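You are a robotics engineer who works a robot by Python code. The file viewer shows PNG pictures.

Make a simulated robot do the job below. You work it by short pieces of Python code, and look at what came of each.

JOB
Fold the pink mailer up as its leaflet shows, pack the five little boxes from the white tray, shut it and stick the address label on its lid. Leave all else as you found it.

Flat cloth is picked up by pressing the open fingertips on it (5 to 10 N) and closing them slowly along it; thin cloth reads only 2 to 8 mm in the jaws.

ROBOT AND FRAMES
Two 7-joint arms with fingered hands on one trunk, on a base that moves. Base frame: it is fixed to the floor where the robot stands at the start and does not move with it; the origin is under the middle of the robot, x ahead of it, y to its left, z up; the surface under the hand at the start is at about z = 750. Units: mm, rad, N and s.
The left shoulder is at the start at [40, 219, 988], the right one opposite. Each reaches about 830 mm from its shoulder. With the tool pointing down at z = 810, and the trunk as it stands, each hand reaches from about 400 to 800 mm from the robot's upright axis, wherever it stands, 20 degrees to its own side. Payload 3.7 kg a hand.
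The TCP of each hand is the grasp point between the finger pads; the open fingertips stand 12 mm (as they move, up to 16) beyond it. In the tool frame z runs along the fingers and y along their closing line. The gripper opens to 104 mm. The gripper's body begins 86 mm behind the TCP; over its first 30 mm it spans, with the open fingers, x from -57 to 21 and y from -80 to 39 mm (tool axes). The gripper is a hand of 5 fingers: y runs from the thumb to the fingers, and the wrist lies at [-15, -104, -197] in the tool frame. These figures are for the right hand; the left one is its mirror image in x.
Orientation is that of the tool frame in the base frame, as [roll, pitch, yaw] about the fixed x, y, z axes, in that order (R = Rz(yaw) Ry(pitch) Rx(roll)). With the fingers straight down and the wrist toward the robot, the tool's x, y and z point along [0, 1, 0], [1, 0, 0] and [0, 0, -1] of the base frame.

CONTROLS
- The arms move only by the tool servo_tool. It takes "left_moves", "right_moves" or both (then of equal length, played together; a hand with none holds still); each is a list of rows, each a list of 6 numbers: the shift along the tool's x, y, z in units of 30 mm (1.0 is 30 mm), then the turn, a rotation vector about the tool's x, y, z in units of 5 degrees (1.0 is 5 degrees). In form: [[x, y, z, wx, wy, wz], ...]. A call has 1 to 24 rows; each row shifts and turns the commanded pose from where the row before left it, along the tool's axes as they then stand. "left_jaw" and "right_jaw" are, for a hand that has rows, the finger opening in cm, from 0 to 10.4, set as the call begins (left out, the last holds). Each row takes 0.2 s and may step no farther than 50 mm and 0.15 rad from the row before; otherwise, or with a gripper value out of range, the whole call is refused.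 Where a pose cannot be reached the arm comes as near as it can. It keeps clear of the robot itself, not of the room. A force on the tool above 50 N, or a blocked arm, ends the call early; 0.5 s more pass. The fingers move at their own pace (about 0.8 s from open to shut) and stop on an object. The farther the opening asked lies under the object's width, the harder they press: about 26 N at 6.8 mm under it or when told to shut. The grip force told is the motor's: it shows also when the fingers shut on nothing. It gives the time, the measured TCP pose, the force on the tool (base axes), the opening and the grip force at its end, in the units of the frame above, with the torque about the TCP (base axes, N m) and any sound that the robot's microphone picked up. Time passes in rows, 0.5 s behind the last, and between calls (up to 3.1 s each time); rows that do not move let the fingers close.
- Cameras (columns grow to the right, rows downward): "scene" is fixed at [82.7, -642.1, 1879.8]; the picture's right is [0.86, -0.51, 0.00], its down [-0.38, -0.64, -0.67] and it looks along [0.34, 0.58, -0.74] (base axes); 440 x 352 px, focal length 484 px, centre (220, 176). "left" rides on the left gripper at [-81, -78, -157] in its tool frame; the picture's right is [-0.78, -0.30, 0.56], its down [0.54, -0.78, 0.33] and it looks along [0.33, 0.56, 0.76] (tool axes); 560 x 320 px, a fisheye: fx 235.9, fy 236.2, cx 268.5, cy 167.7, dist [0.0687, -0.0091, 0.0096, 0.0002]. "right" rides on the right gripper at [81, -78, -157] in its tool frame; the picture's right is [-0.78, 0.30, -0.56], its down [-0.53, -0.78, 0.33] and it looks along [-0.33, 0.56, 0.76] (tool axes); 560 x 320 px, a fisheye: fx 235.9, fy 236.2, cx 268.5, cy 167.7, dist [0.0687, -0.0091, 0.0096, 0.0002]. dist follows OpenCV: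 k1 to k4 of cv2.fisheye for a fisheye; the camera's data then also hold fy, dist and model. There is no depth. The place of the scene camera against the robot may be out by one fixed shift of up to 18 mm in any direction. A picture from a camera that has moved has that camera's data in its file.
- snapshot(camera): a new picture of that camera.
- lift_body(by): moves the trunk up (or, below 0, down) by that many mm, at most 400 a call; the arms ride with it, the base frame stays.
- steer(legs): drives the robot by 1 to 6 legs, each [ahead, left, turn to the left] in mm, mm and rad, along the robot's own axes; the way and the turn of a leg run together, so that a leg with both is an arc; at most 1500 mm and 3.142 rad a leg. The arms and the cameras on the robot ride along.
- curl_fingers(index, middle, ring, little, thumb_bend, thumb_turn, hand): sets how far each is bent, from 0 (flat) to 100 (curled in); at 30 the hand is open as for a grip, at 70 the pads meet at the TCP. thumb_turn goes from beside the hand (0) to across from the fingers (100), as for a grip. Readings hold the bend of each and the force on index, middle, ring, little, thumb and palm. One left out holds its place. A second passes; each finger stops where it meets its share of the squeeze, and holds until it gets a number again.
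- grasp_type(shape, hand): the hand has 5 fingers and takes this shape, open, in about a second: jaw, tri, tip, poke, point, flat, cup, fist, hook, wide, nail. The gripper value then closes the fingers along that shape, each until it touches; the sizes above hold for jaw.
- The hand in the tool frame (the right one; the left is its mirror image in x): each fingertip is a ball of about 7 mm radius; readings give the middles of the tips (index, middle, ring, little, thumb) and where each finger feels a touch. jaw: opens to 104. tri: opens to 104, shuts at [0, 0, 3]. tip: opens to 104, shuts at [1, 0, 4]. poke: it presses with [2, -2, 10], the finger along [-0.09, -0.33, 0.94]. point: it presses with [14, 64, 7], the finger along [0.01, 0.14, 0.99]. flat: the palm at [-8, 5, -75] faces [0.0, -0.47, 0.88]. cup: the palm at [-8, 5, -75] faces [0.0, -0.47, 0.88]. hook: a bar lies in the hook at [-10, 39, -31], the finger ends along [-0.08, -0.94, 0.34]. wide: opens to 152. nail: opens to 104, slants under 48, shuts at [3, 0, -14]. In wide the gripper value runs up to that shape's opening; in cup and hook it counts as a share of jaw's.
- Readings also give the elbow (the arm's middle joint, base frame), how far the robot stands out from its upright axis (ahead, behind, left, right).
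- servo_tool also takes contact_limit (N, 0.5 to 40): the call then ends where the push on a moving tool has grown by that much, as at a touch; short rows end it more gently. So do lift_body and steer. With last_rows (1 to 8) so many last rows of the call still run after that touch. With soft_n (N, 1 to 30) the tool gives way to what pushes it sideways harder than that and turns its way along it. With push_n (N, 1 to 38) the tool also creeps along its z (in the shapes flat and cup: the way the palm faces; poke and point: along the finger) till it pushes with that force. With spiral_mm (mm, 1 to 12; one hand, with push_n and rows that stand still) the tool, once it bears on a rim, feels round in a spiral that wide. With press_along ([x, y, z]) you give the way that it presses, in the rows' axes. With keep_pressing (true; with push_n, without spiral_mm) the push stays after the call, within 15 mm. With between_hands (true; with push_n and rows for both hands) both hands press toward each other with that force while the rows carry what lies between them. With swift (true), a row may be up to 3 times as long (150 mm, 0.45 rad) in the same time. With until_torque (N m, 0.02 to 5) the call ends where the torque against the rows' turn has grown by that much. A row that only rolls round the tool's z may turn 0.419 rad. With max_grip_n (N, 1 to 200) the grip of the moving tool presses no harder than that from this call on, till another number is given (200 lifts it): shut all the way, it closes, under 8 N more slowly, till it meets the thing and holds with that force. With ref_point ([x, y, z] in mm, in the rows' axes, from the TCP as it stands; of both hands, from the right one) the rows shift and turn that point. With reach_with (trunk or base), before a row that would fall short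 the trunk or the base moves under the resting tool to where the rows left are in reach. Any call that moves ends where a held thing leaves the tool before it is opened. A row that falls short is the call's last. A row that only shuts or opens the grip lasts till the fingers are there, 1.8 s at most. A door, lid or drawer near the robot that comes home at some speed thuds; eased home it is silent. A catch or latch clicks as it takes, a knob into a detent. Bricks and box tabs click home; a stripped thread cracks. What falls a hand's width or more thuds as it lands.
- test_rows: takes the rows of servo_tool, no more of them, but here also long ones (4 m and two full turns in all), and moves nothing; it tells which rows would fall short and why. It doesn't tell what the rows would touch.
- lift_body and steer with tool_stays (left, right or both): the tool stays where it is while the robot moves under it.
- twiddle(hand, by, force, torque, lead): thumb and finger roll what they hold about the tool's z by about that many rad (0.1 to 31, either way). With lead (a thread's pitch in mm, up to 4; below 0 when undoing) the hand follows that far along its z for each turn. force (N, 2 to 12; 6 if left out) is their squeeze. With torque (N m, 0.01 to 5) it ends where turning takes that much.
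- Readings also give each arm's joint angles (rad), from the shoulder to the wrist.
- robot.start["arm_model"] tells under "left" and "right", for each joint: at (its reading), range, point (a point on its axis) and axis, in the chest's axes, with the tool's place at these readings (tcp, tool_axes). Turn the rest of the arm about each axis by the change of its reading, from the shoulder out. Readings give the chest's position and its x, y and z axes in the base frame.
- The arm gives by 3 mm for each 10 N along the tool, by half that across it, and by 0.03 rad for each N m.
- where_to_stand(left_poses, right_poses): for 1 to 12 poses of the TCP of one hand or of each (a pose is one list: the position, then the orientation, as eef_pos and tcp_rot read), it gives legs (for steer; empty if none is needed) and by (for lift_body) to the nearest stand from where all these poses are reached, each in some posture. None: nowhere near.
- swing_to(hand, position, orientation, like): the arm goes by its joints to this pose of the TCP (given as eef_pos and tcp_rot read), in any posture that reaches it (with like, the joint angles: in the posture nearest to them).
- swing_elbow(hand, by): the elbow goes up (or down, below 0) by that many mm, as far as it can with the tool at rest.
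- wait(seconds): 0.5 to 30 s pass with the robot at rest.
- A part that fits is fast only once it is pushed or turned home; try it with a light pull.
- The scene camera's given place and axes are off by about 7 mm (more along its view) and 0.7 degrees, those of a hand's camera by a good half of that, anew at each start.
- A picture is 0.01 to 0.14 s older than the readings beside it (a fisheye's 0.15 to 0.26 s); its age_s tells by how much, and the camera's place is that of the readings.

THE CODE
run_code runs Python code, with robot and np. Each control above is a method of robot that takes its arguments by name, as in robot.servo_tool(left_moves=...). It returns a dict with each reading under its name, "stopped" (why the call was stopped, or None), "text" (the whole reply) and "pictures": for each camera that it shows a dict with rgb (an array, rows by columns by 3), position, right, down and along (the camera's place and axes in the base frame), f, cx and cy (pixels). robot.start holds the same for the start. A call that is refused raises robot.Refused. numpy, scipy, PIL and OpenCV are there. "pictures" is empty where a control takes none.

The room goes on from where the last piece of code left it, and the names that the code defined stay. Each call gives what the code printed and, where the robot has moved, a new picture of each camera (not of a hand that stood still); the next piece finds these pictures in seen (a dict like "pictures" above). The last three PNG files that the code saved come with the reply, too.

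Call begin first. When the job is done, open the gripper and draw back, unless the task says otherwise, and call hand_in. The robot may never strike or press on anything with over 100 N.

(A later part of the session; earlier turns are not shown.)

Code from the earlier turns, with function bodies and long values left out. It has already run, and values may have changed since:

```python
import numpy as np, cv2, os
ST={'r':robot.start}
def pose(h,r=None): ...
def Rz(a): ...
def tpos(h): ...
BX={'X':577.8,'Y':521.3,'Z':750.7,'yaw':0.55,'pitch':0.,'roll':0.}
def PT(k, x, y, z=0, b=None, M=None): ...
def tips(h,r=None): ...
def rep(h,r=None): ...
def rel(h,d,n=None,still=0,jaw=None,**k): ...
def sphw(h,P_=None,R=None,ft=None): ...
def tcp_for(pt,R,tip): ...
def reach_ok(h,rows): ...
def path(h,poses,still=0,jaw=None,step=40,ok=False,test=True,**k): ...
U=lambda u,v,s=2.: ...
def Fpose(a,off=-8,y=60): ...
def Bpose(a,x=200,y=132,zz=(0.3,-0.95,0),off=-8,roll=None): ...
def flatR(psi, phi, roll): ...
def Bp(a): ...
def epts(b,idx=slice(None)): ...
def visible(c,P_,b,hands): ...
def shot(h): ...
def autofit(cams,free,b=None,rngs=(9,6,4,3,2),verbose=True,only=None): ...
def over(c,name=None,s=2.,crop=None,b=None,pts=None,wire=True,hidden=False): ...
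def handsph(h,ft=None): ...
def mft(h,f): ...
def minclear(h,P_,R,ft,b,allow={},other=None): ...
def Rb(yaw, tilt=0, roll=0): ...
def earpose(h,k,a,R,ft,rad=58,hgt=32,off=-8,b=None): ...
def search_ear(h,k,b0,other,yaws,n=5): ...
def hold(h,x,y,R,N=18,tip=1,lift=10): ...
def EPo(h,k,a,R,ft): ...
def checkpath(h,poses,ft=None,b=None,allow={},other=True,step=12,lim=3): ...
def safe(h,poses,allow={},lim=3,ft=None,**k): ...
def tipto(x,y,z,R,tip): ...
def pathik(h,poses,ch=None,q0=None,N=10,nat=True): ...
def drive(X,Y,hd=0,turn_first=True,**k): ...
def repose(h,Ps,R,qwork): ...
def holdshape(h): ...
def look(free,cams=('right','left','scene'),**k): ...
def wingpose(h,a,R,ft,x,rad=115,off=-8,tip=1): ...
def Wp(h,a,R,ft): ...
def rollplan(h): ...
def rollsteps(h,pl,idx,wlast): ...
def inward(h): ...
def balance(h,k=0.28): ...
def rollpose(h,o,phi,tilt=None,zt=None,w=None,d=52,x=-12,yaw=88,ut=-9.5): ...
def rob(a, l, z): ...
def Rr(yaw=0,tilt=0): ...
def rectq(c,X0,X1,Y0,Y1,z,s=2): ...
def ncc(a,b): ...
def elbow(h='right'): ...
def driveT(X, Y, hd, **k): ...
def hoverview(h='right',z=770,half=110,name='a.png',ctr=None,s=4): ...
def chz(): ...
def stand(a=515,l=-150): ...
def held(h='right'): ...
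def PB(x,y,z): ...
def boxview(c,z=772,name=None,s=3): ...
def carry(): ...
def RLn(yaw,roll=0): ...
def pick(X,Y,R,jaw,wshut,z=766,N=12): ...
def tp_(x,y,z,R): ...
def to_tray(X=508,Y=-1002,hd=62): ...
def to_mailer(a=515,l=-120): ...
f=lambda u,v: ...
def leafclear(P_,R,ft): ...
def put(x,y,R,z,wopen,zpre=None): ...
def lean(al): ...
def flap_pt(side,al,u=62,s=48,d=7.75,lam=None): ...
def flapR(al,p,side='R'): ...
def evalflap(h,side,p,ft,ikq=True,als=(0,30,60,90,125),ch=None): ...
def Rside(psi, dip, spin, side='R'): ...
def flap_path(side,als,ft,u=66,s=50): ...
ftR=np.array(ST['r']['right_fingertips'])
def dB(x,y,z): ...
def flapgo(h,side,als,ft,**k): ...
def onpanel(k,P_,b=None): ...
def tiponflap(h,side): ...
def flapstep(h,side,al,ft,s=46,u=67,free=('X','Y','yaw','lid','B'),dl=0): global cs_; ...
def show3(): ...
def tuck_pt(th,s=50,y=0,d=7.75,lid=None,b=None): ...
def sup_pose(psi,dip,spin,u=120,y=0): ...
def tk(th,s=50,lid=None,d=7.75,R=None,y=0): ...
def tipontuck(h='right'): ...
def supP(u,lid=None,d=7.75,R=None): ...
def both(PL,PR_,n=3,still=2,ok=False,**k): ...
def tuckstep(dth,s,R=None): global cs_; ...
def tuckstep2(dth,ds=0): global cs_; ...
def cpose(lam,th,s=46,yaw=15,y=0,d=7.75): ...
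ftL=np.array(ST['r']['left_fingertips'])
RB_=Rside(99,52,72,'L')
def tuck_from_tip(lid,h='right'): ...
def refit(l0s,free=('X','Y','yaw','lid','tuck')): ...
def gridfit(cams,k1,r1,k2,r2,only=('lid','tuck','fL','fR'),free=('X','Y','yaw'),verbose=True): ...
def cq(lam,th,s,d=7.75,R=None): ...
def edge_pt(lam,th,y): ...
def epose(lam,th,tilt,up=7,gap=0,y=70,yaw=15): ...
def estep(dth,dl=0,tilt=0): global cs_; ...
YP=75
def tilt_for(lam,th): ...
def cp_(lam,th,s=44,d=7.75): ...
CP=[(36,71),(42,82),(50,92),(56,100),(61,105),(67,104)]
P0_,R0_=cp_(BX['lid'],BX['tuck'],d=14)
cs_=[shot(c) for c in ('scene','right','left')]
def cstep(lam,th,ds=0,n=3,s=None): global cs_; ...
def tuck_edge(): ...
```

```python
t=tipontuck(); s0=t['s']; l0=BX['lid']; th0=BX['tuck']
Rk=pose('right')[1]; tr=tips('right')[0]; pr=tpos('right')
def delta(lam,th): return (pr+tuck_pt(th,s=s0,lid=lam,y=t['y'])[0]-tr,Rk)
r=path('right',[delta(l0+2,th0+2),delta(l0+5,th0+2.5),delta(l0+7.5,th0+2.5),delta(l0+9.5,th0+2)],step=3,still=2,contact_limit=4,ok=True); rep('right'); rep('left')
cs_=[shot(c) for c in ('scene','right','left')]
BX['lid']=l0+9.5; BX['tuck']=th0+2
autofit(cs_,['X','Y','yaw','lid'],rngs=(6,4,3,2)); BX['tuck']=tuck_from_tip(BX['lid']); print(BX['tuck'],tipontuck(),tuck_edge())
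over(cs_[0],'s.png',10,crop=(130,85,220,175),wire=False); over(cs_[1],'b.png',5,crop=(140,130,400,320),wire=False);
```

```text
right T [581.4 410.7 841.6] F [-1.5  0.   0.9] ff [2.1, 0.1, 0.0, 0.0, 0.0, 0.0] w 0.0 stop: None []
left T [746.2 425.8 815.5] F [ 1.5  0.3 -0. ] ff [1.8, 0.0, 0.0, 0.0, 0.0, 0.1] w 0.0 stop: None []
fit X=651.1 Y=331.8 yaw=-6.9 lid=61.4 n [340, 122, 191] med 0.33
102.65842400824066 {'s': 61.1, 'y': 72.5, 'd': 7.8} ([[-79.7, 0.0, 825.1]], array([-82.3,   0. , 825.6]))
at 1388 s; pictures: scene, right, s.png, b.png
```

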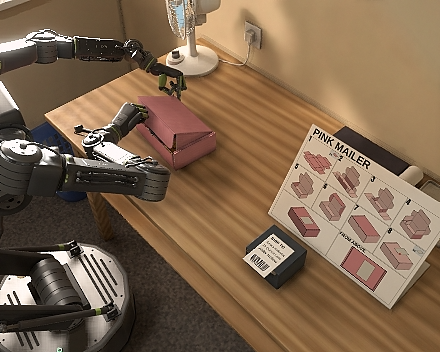

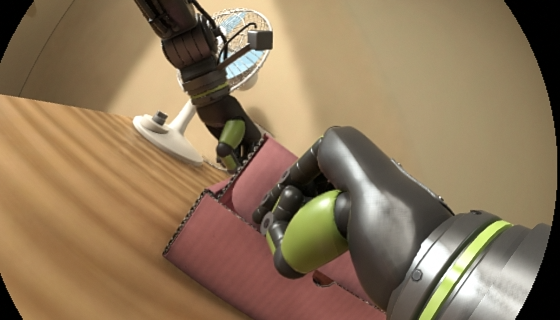

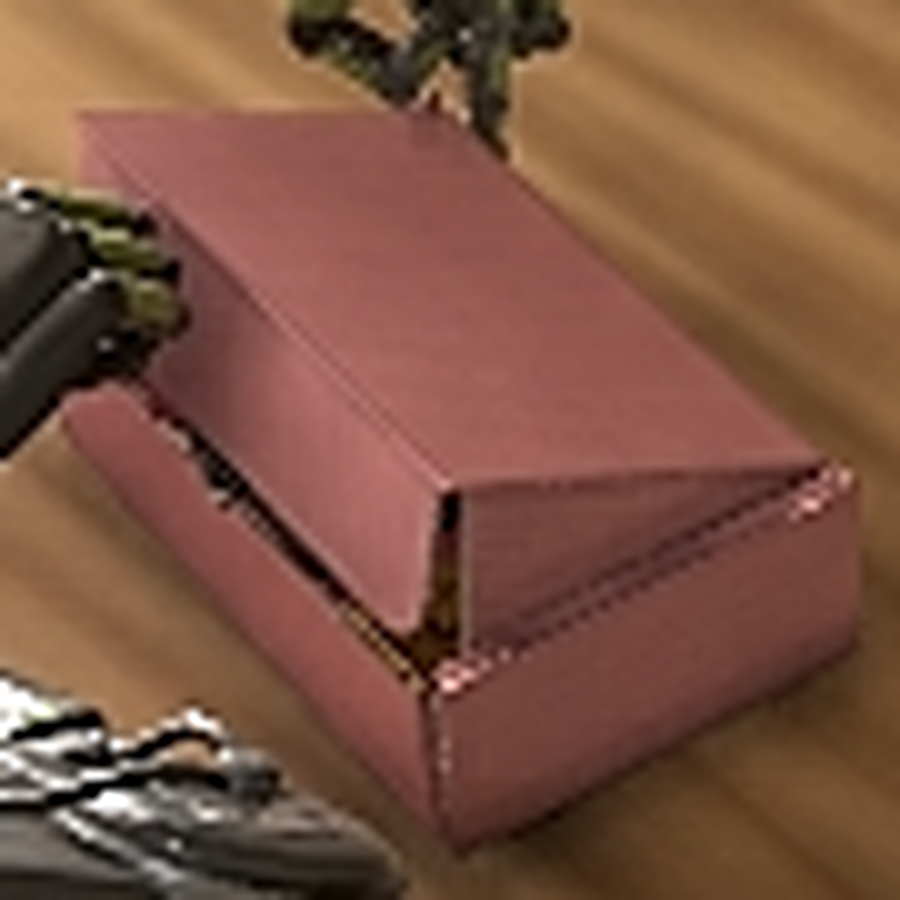

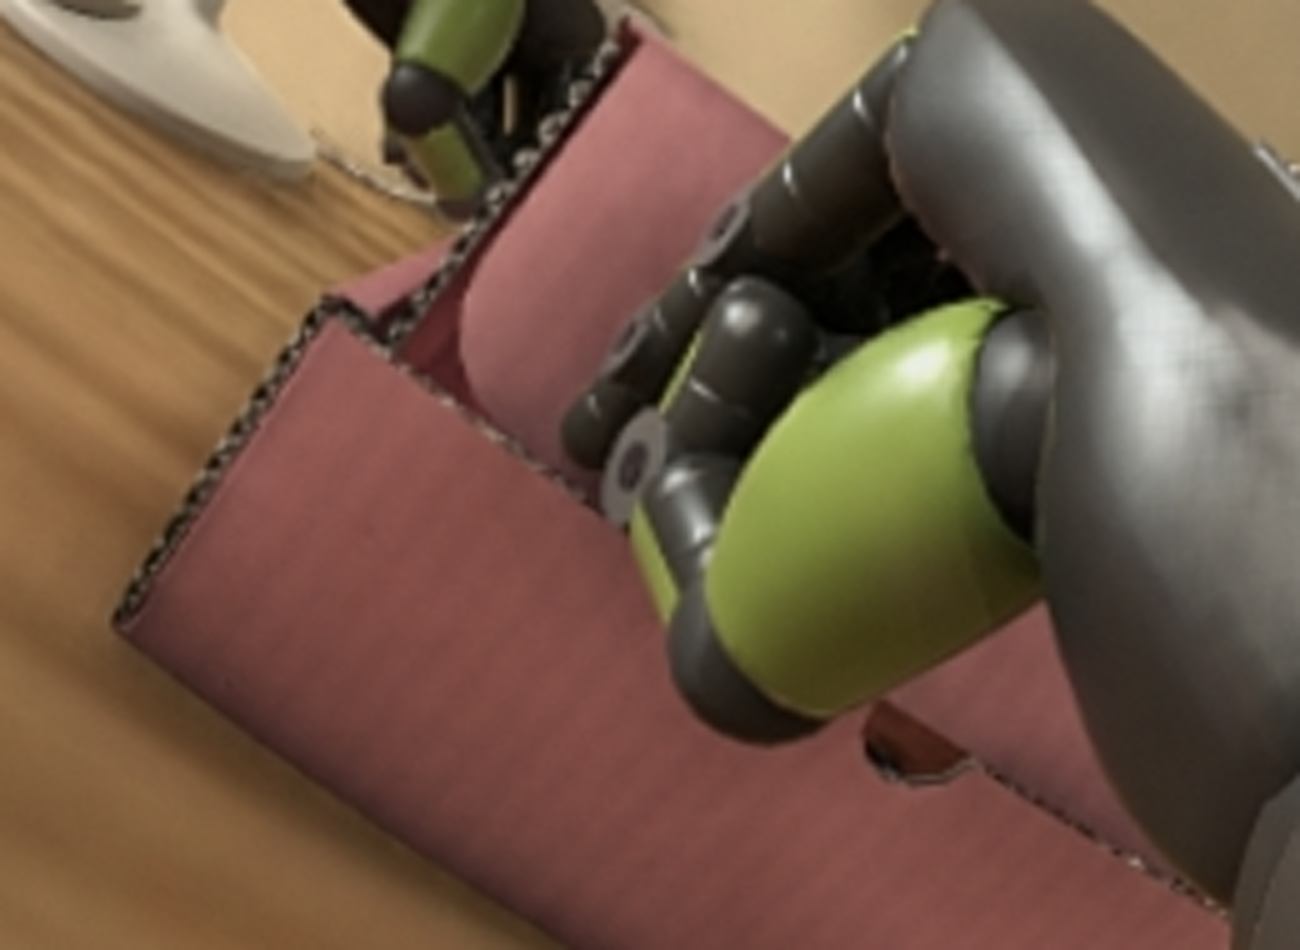

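```python
def lidpose(lam,u=105,y=80,d=7.75,R=None):
    R=RB_ if R is None else R; b=dict(BX,lid=lam); return (tcp_for(PT('lid',154.2+u,y,-d,b),R,ftL[0]),R)
oth=sphw('right')
for R_t in (RB_,Rside(95,55,40,'L'),Rside(90,60,20,'L'),Rside(80,70,20,'L')):
    print([minclear('left',*lidpose(l,R=R_t),ftL,dict(BX,lid=l),{'lid':['index3']},oth if l<70 else None) for l in (61,68,88)],pathik('left',[lidpose(l,R=R_t) for l in (61,88)],q0=ST['r']['left_joint angles'])[0])
```

```text
[(12.205550521899246, 'lid', 'thumb2'), (15.596908270880217, 'lid', 'index2'), (12.323047348497163, 'lid', 'index2')] 0.0
[(9.863784253951298, 'lid', 'thumb2'), (12.795173472664409, 'lid', 'thumb2'), (15.549108505336356, 'lid', 'index2')] 0.6
[(11.735451831652838, 'lid', 'thumb2'), (14.130855726839165, 'lid', 'thumb2'), (16.32872514776953, 'lid', 'index2')] 0.87
[(13.844964886702169, 'lid', 'thumb2'), (15.88264928848788, 'lid', 'index2'), (15.412325216614931, 'lid', 'index2')] 0.4
at 1388 s; pictures: none, as the robot has not moved
```

```python
RLd=Rside(90,60,20,'L'); p0=tpos('left')
path('left',[(p0+dB(6,0,0),RB_)],step=2,still=1); rep('right')
safe('left',[(p0+dB(14,6,15),RB_),(p0+dB(10,5,80),RB_),lidpose(BX['lid'],d=45,R=RLd),lidpose(BX['lid'],d=16,R=RLd)],step=20,lim=0,still=2,allow={'B':['index3','thumb2','thumb3'],'oL':['thumb2','thumb3'],'sL':['thumb2','thumb3'],'lid':['index3']}); rep('left'); rep('right')
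cs_=[shot(c) for c in ('scene','right','left')]
autofit(cs_,['X','Y','yaw','lid'],rngs=(8,6,4,3,2)); autofit(cs_,['X','Y','yaw','lid','B','F'],rngs=(3,2)); BX['tuck']=tuck_from_tip(BX['lid']); print(BX['tuck'],tipontuck(),tuck_edge())
over(cs_[0],'s.png',10,crop=(130,85,220,175)); over(cs_[1],'b.png',5,crop=(140,130,400,320)); over(cs_[2],'a.png',2);
```

```text
right T [581.2 410.7 841.8] F [-0.6 -0.5  0.9] ff [1.9, 0.0, 0.1, 0.0, 0.1, 0.1] w 0.0 stop: None []
left T [649.9 415.8 892.1] F [2.3 1.  7.4] ff [7.9, 0.1, 0.0, 0.1, 0.0, 0.0] w 0.0 stop: None []
right T [580.2 412.2 838.6] F [-3.8  0.4 -4.4] ff [6.0, 0.0, 0.1, 0.1, 0.0, 0.0] w 0.0 stop: None []
fit X=657.6 Y=330.7 yaw=-8.0 lid=56.3 n [340, 121, 212] med 0.41
fit X=657.4 Y=330.8 yaw=-7.9 lid=57.1 B=91.8 F=88.0 n [332, 126, 209] med 0.39
101.40970908063697 {'s': 77.8, 'y': 73.0, 'd': 7.8} ([[-79.7, -0.0, 839.1]], array([-81.1,  -0. , 825.7]))
at 1393 s; pictures: scene, right, left, s.png, b.png, a.png
```

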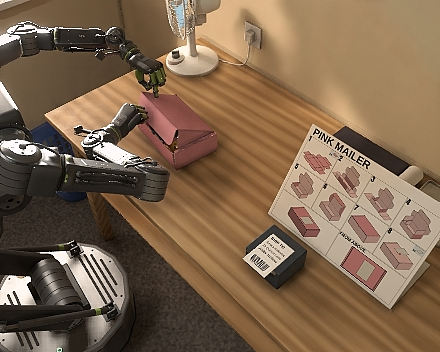

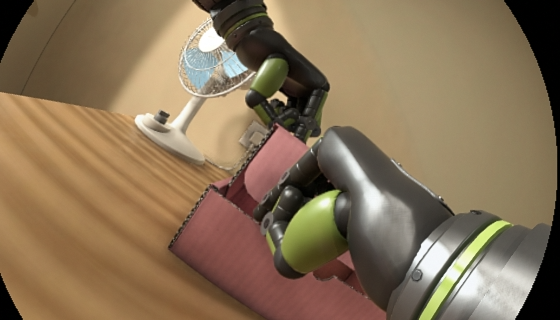

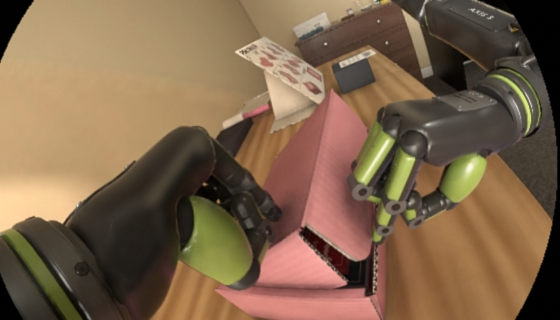

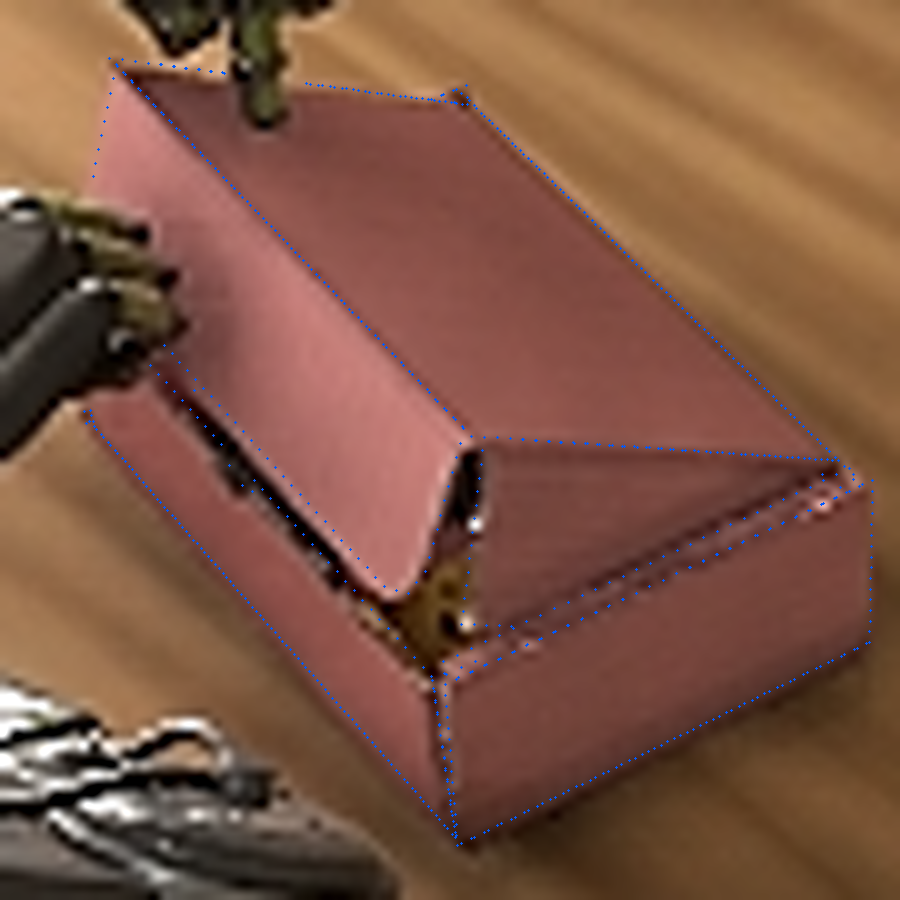

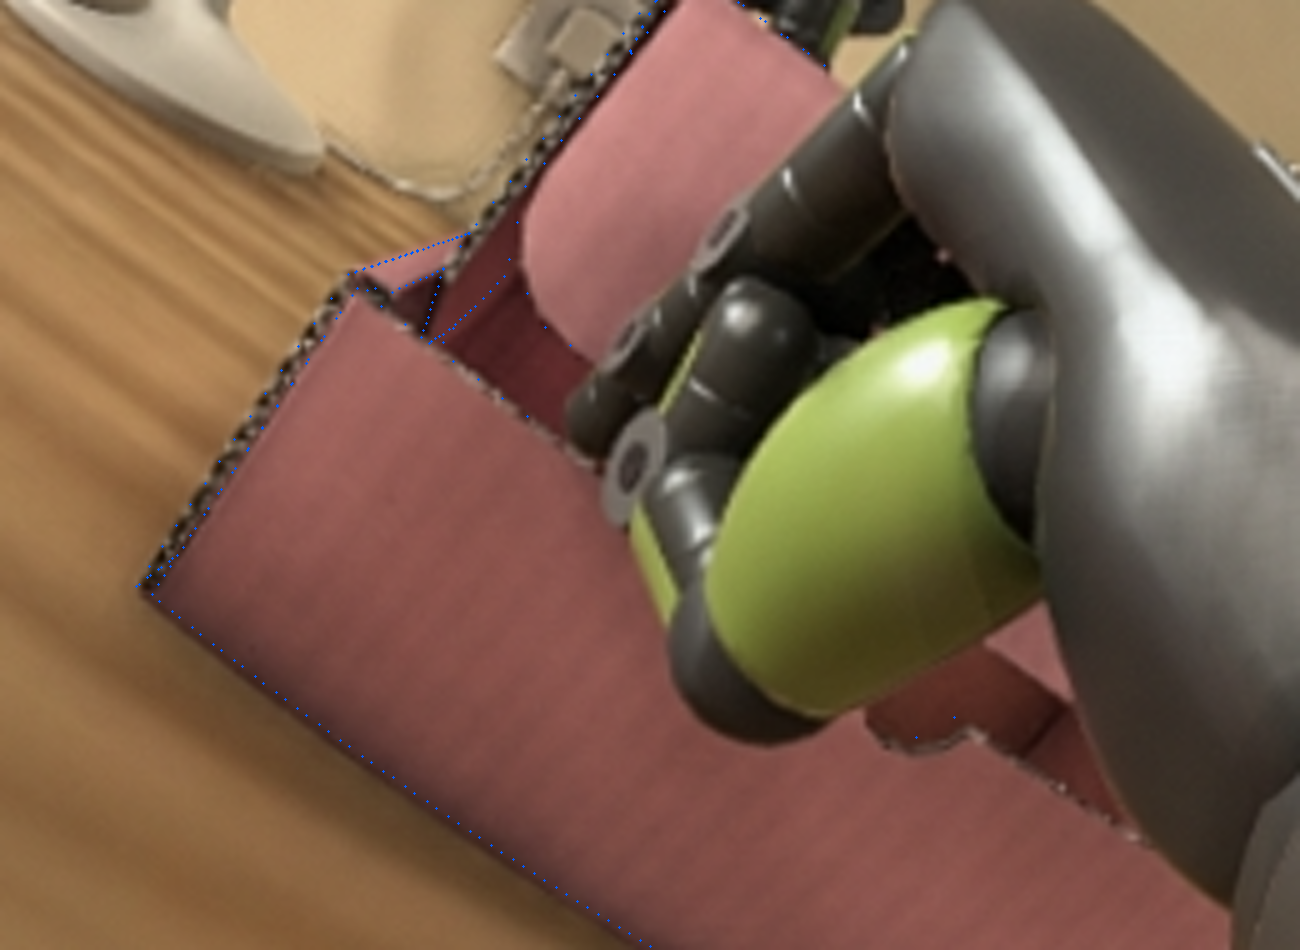

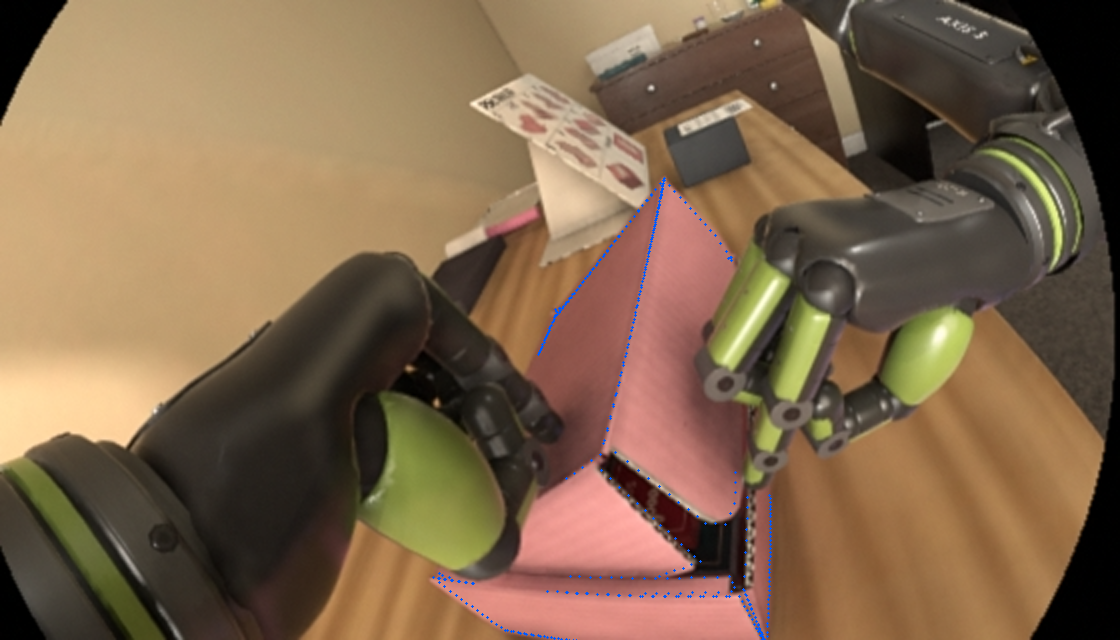

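```python
def state(lid_rng=(6,4,3,2)):
    global cs_
    cs_=[shot(c) for c in ('scene','right','left')]
    autofit(cs_,['X','Y','yaw','lid','tuck'],rngs=lid_rng)
    print('  tuck by tip %.1f'%tuck_from_tip(BX['lid']),tipontuck(),'left on lid',np.round(onpanel('lid',tips('left')[0])-[154.2,0,0],1),tuck_edge())
def show4():
    over(cs_[0],'s.png',8,crop=(130,85,230,175)); over(cs_[2],'a.png',4,crop=(200,130,460,320)); over(cs_[1],'b.png',4,crop=(140,130,400,320))
rel('left',[0,0,3],n=2,still=1); rep('left'); rep('right')
p0=tpos('right'); Rk=pose('right')[1]
path('right',[(p0+dB(-3,0,3),Rk),(p0+dB(-2.5,0,10),Rk),(p0+dB(4.5,0,28),Rk)],step=4,still=2); rep('right'); rep('left')
state(); show4()
```

```text
left T [649.9 416.  893.6] F [ 2.8 -1.5  4.9] ff [6.6, 0.0, 0.1, 0.1, 0.1, 0.0] w 0.0 stop: None []
right T [580.5 411.9 839. ] F [-3.2  0.8 -3.8] ff [5.8, 0.0, 0.1, 0.0, 0.1, 0.0] w 0.0 stop: None []
right T [581.9 412.8 863.4] F [-6.5  1.8 -9.1] ff [11.7, 0.0, 0.0, 0.0, 0.0, 0.0] w 0.0 stop: None []
left T [653.1 417.4 899.3] F [ 7.8 -2.2 13.1] ff [15.2, 0.1, 0.1, 0.0, 0.0, 0.0] w 0.0 stop: None []
fit X=655.2 Y=331.3 yaw=-7.5 lid=51.6 tuck=93.2 n [373, 149, 206] med 0.44
  tuck by tip 95.4 {'s': 76.3, 'y': 71.9, 'd': 4.7} left on lid [116.4  80.8  -3.7] ([[-86.5, 0.0, 859.2]], array([-81.1,  -0. , 825.7]))
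at 1397 s; pictures: scene, right, left, s.png, a.png, b.png
```

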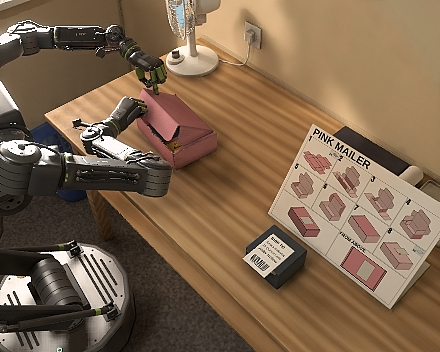

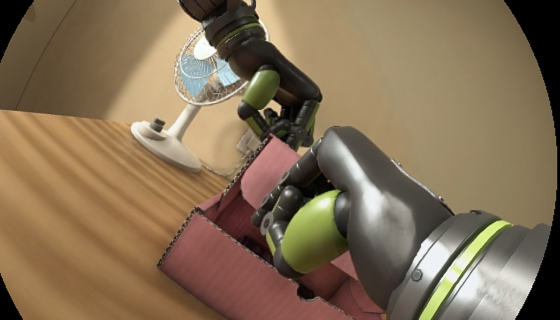

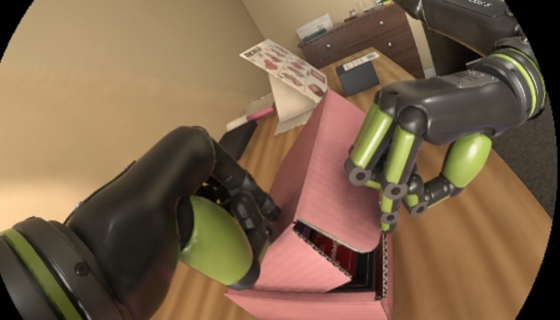

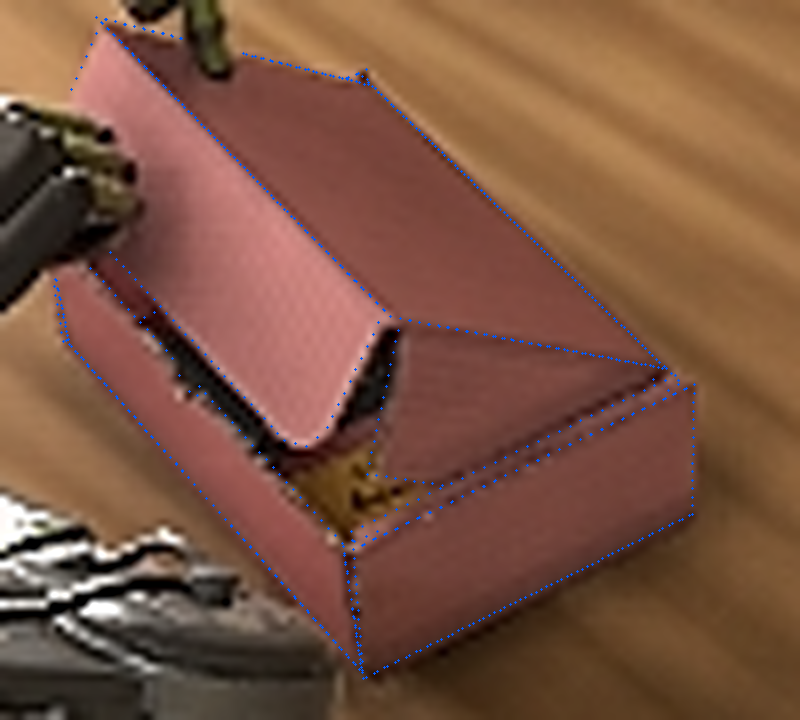

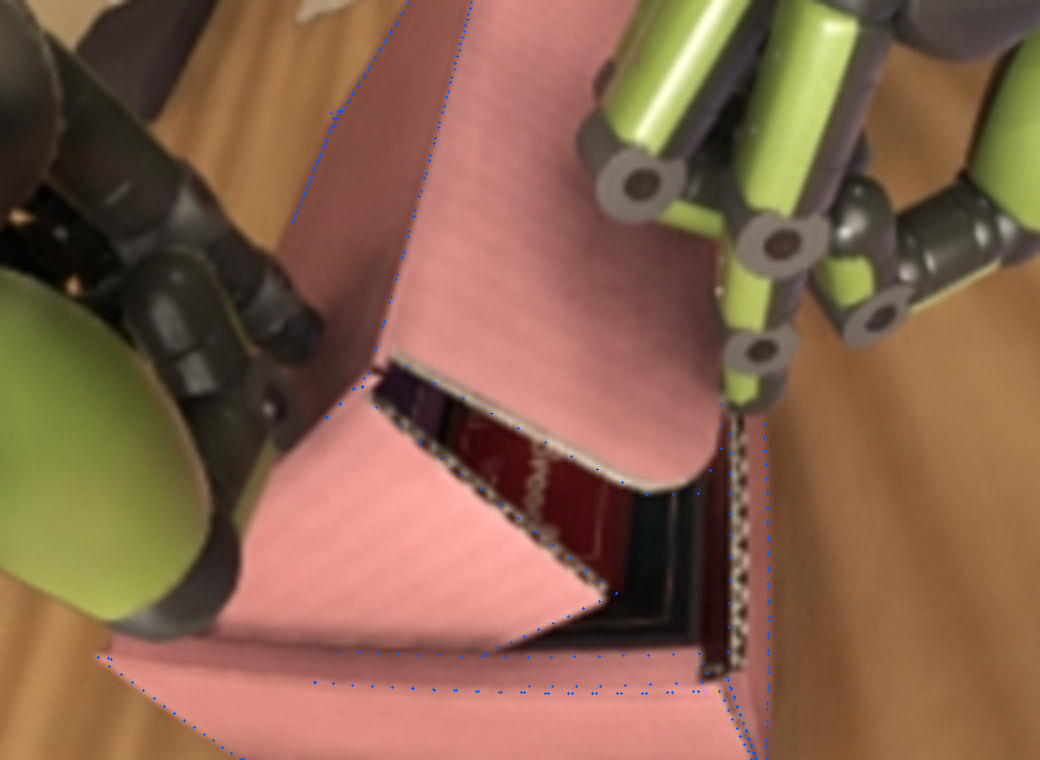

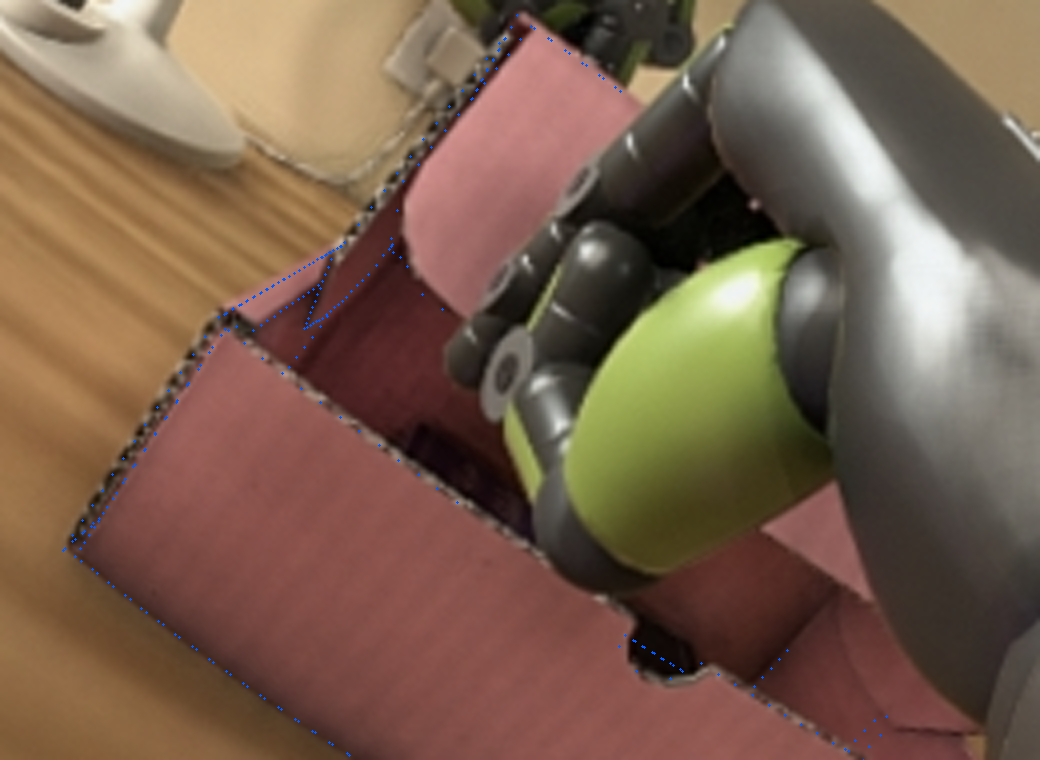

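```python
p0=tpos('right'); Rk=pose('right')[1]
path('right',[(p0+dB(-8,0,-8),Rk),(p0+dB(-30,0,-8),Rk),(p0+dB(-48,0,5),Rk)],step=5,still=2); rep('right'); rep('left')
cs_=[shot(c) for c in ('scene','right','left')]
gridfit(cs_,'lid',np.arange(50,61,1.5),'tuck',np.arange(62,86,2.5)); print(np.round(onpanel('lid',tips('left')[0])-[154.2,0,0],1),tuck_edge()); show4()
```

```text
right T [538.1 419.3 874.7] F [ 0.2 -0.   0.1] ff [0.1, 0.0, 0.0, 0.0, 0.0, 0.1] w 0.0 stop: None []
left T [649.2 416.8 890.9] F [0.3 0.4 0.9] ff [0.7, 0.1, 0.1, 0.1, 0.1, 0.0] w 0.0 stop: None []
fit X=653.5 Y=332.9 yaw=-7.6 lid=58.1 tuck=71.5 n [359, 166, 233] med 0.38
[113.7  81.8  -6.9] ([[-110.2, 0.0, 856.8]], array([-81.1,   0. , 825.7]))
at 1400 s; pictures: scene, right, left, s.png, a.png, b.png
```

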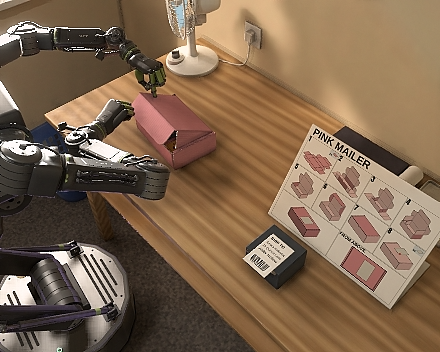

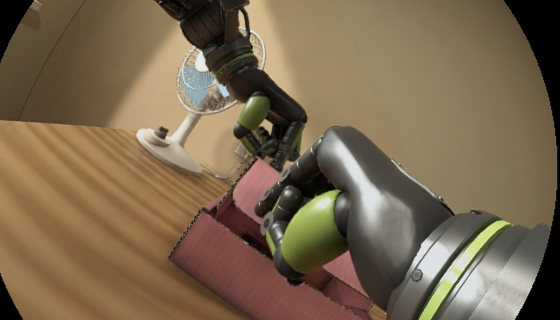

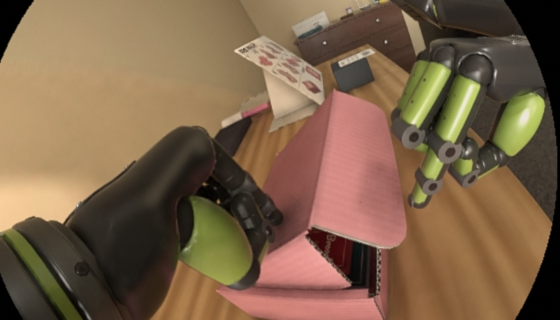

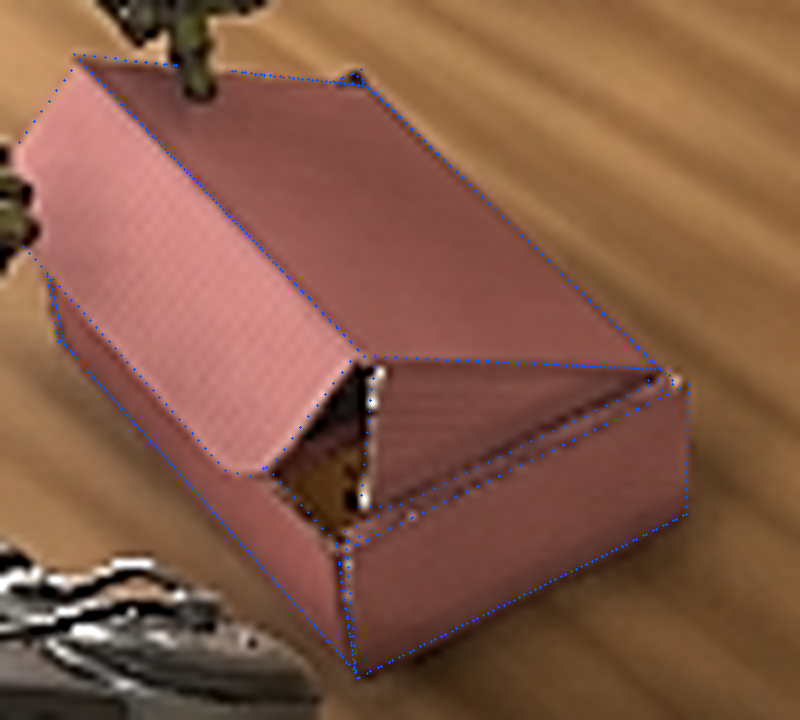

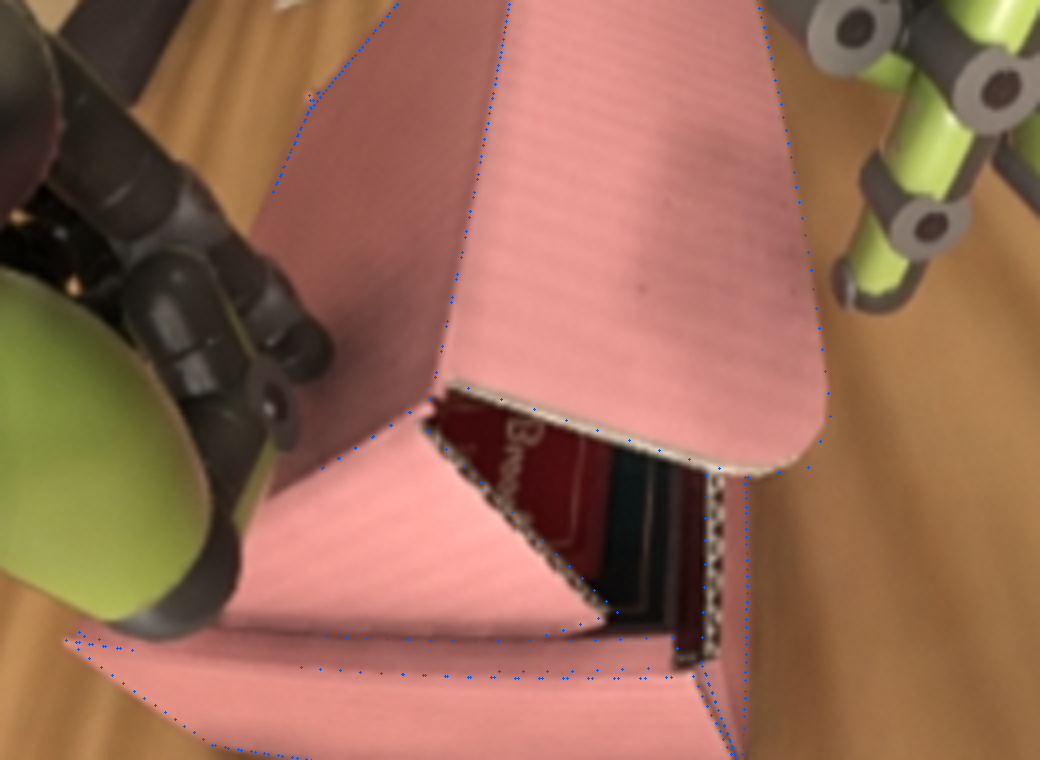

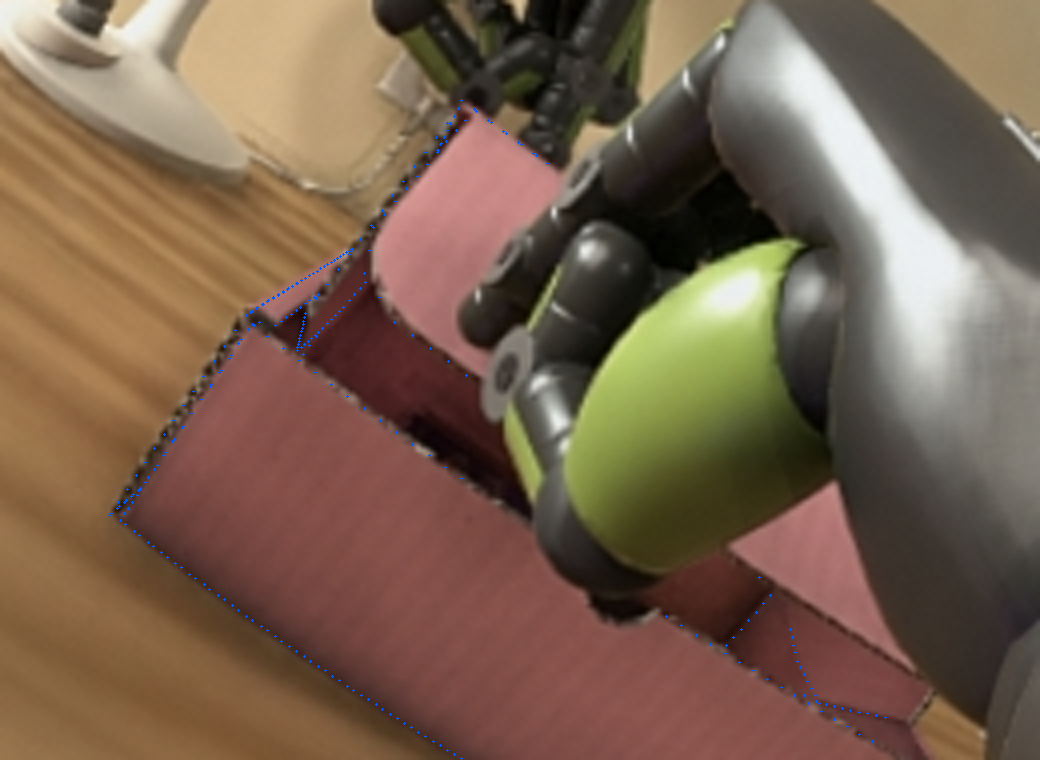

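```python
YP=70; Rk=Rb(20,50)
def tp2(th,s,d=7.75,lam=None):
    pt,b=tuck_pt(th,s=s,lid=BX['lid'] if lam is None else lam,y=YP,d=d); return (tcp_for(pt,Rk,ftR[0]),Rk)
safe('right',[tp2(71.5,62,d=24),tp2(71.5,48,d=14)],step=10,lim=2)
path('right',[tp2(72,48),tp2(80,49),tp2(88,50),tp2(95,51)],step=4,still=2,contact_limit=6); rep('right'); rep('left')
def state2():
    global cs_
    cs_=[shot(c) for c in ('scene','right','left')]; BX['tuck']=tuck_from_tip(BX['lid'])
    autofit(cs_,['X','Y','yaw','lid'],rngs=(7,5,3,2)); BX['tuck']=tuck_from_tip(BX['lid']); autofit(cs_,['X','Y','yaw','lid','tuck'],rngs=(3,2))
    print('  tuck by tip %.1f'%tuck_from_tip(BX['lid']),tipontuck(),'left on lid',np.round(onpanel('lid',tips('left')[0])-[154.2,0,0],1),tuck_edge())
state2(); show4()
```

```text
right T [575.  411.9 862.6] F [-2.  -0.3  0.9] ff [1.2, 0.0, 0.0, 0.0, 0.1, 0.0] w 0.0 stop: None []
left T [649.1 416.3 891. ] F [ 0.  -0.2  0.3] ff [0.2, 0.0, 0.0, 0.0, 0.1, 0.0] w 0.0 stop: None []
fit X=655.8 Y=332.1 yaw=-7.9 lid=58.6 n [342, 149, 217] med 0.36
fit X=655.9 Y=332.1 yaw=-7.9 lid=58.7 tuck=88.9 n [335, 147, 212] med 0.36
  tuck by tip 90.3 {'s': 50.5, 'y': 70.9, 'd': 6.5} left on lid [116.8  81.1  -6.5] ([[-94.0, 0.0, 841.3]], array([-81.1,   0. , 825.7]))
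at 1403 s; pictures: scene, right, s.png, a.png, b.png
```

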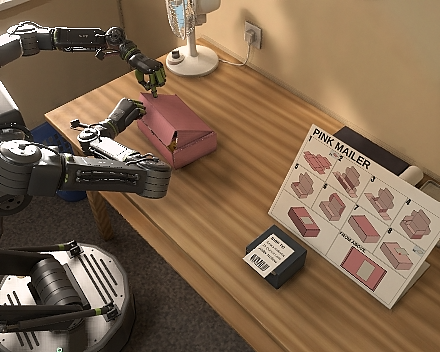

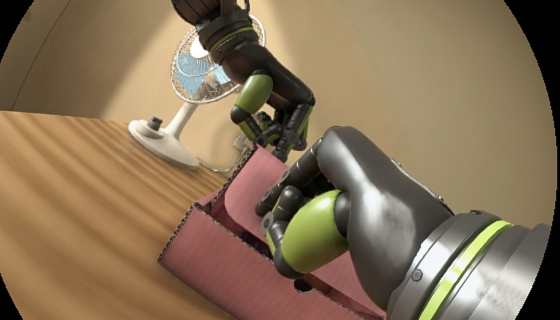

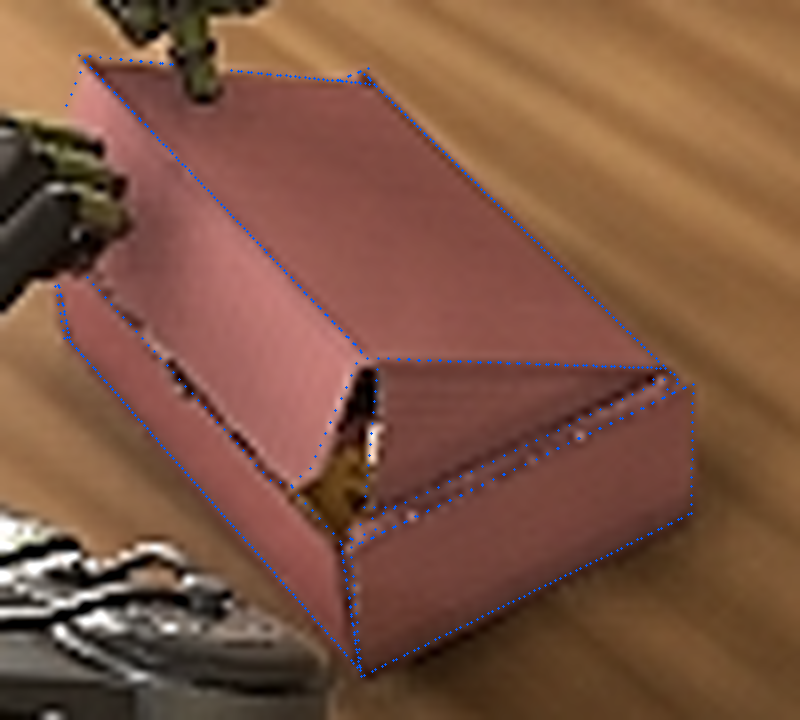

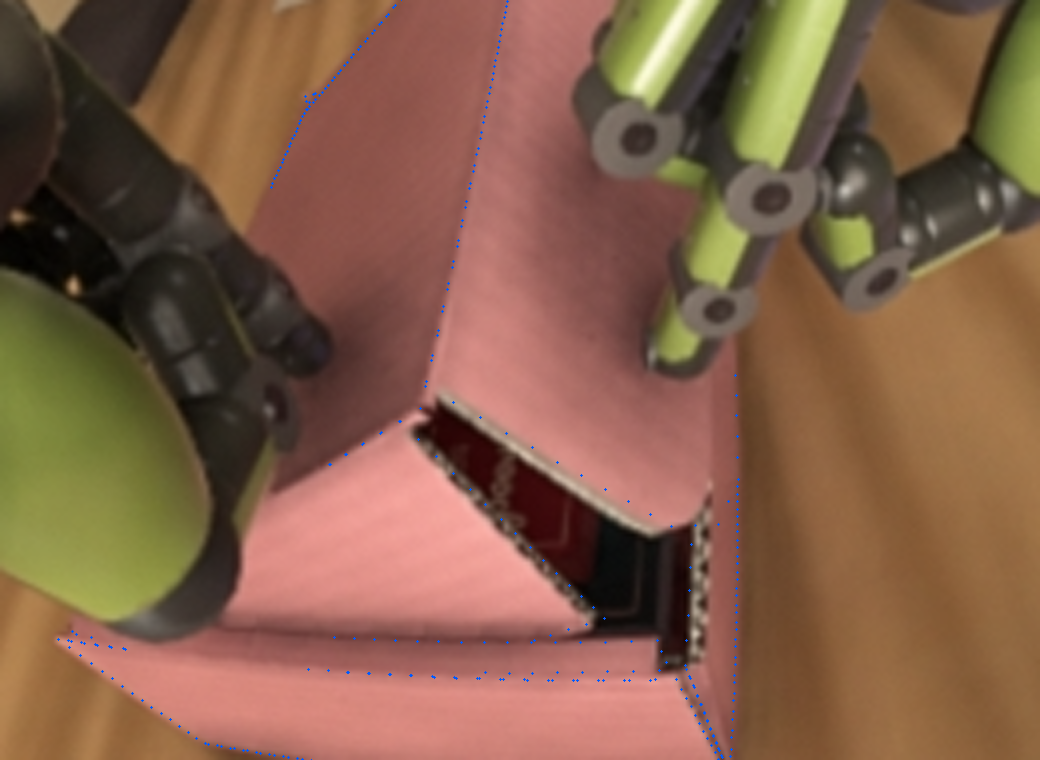

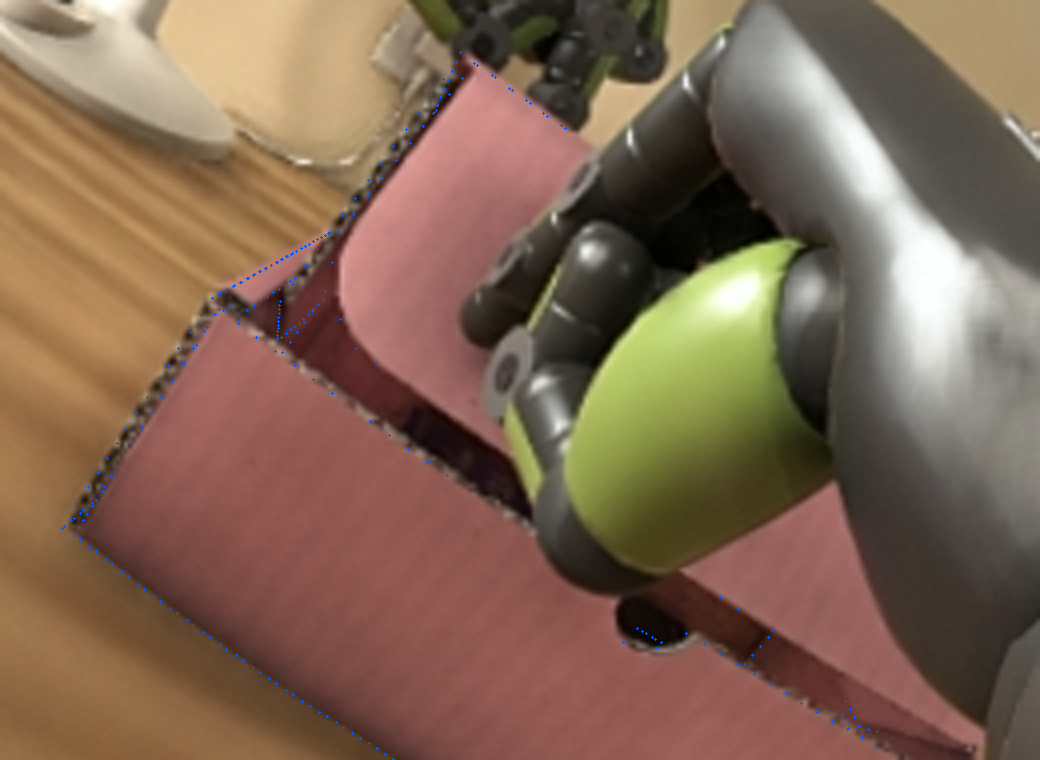

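```python
from PIL import Image
cl=shot('left'); cr=shot('right'); cs=shot('scene')
Image.fromarray(cl['rgb']).resize((1120,640),Image.LANCZOS).save('l.png')
Image.fromarray(cr['rgb']).resize((1120,640),Image.LANCZOS).save('r.png')
Image.fromarray(cs['rgb']).resize((1100,880),Image.LANCZOS).save('s.png')
```

```text
at 1403 s; pictures: l.png, r.png, s.png
```

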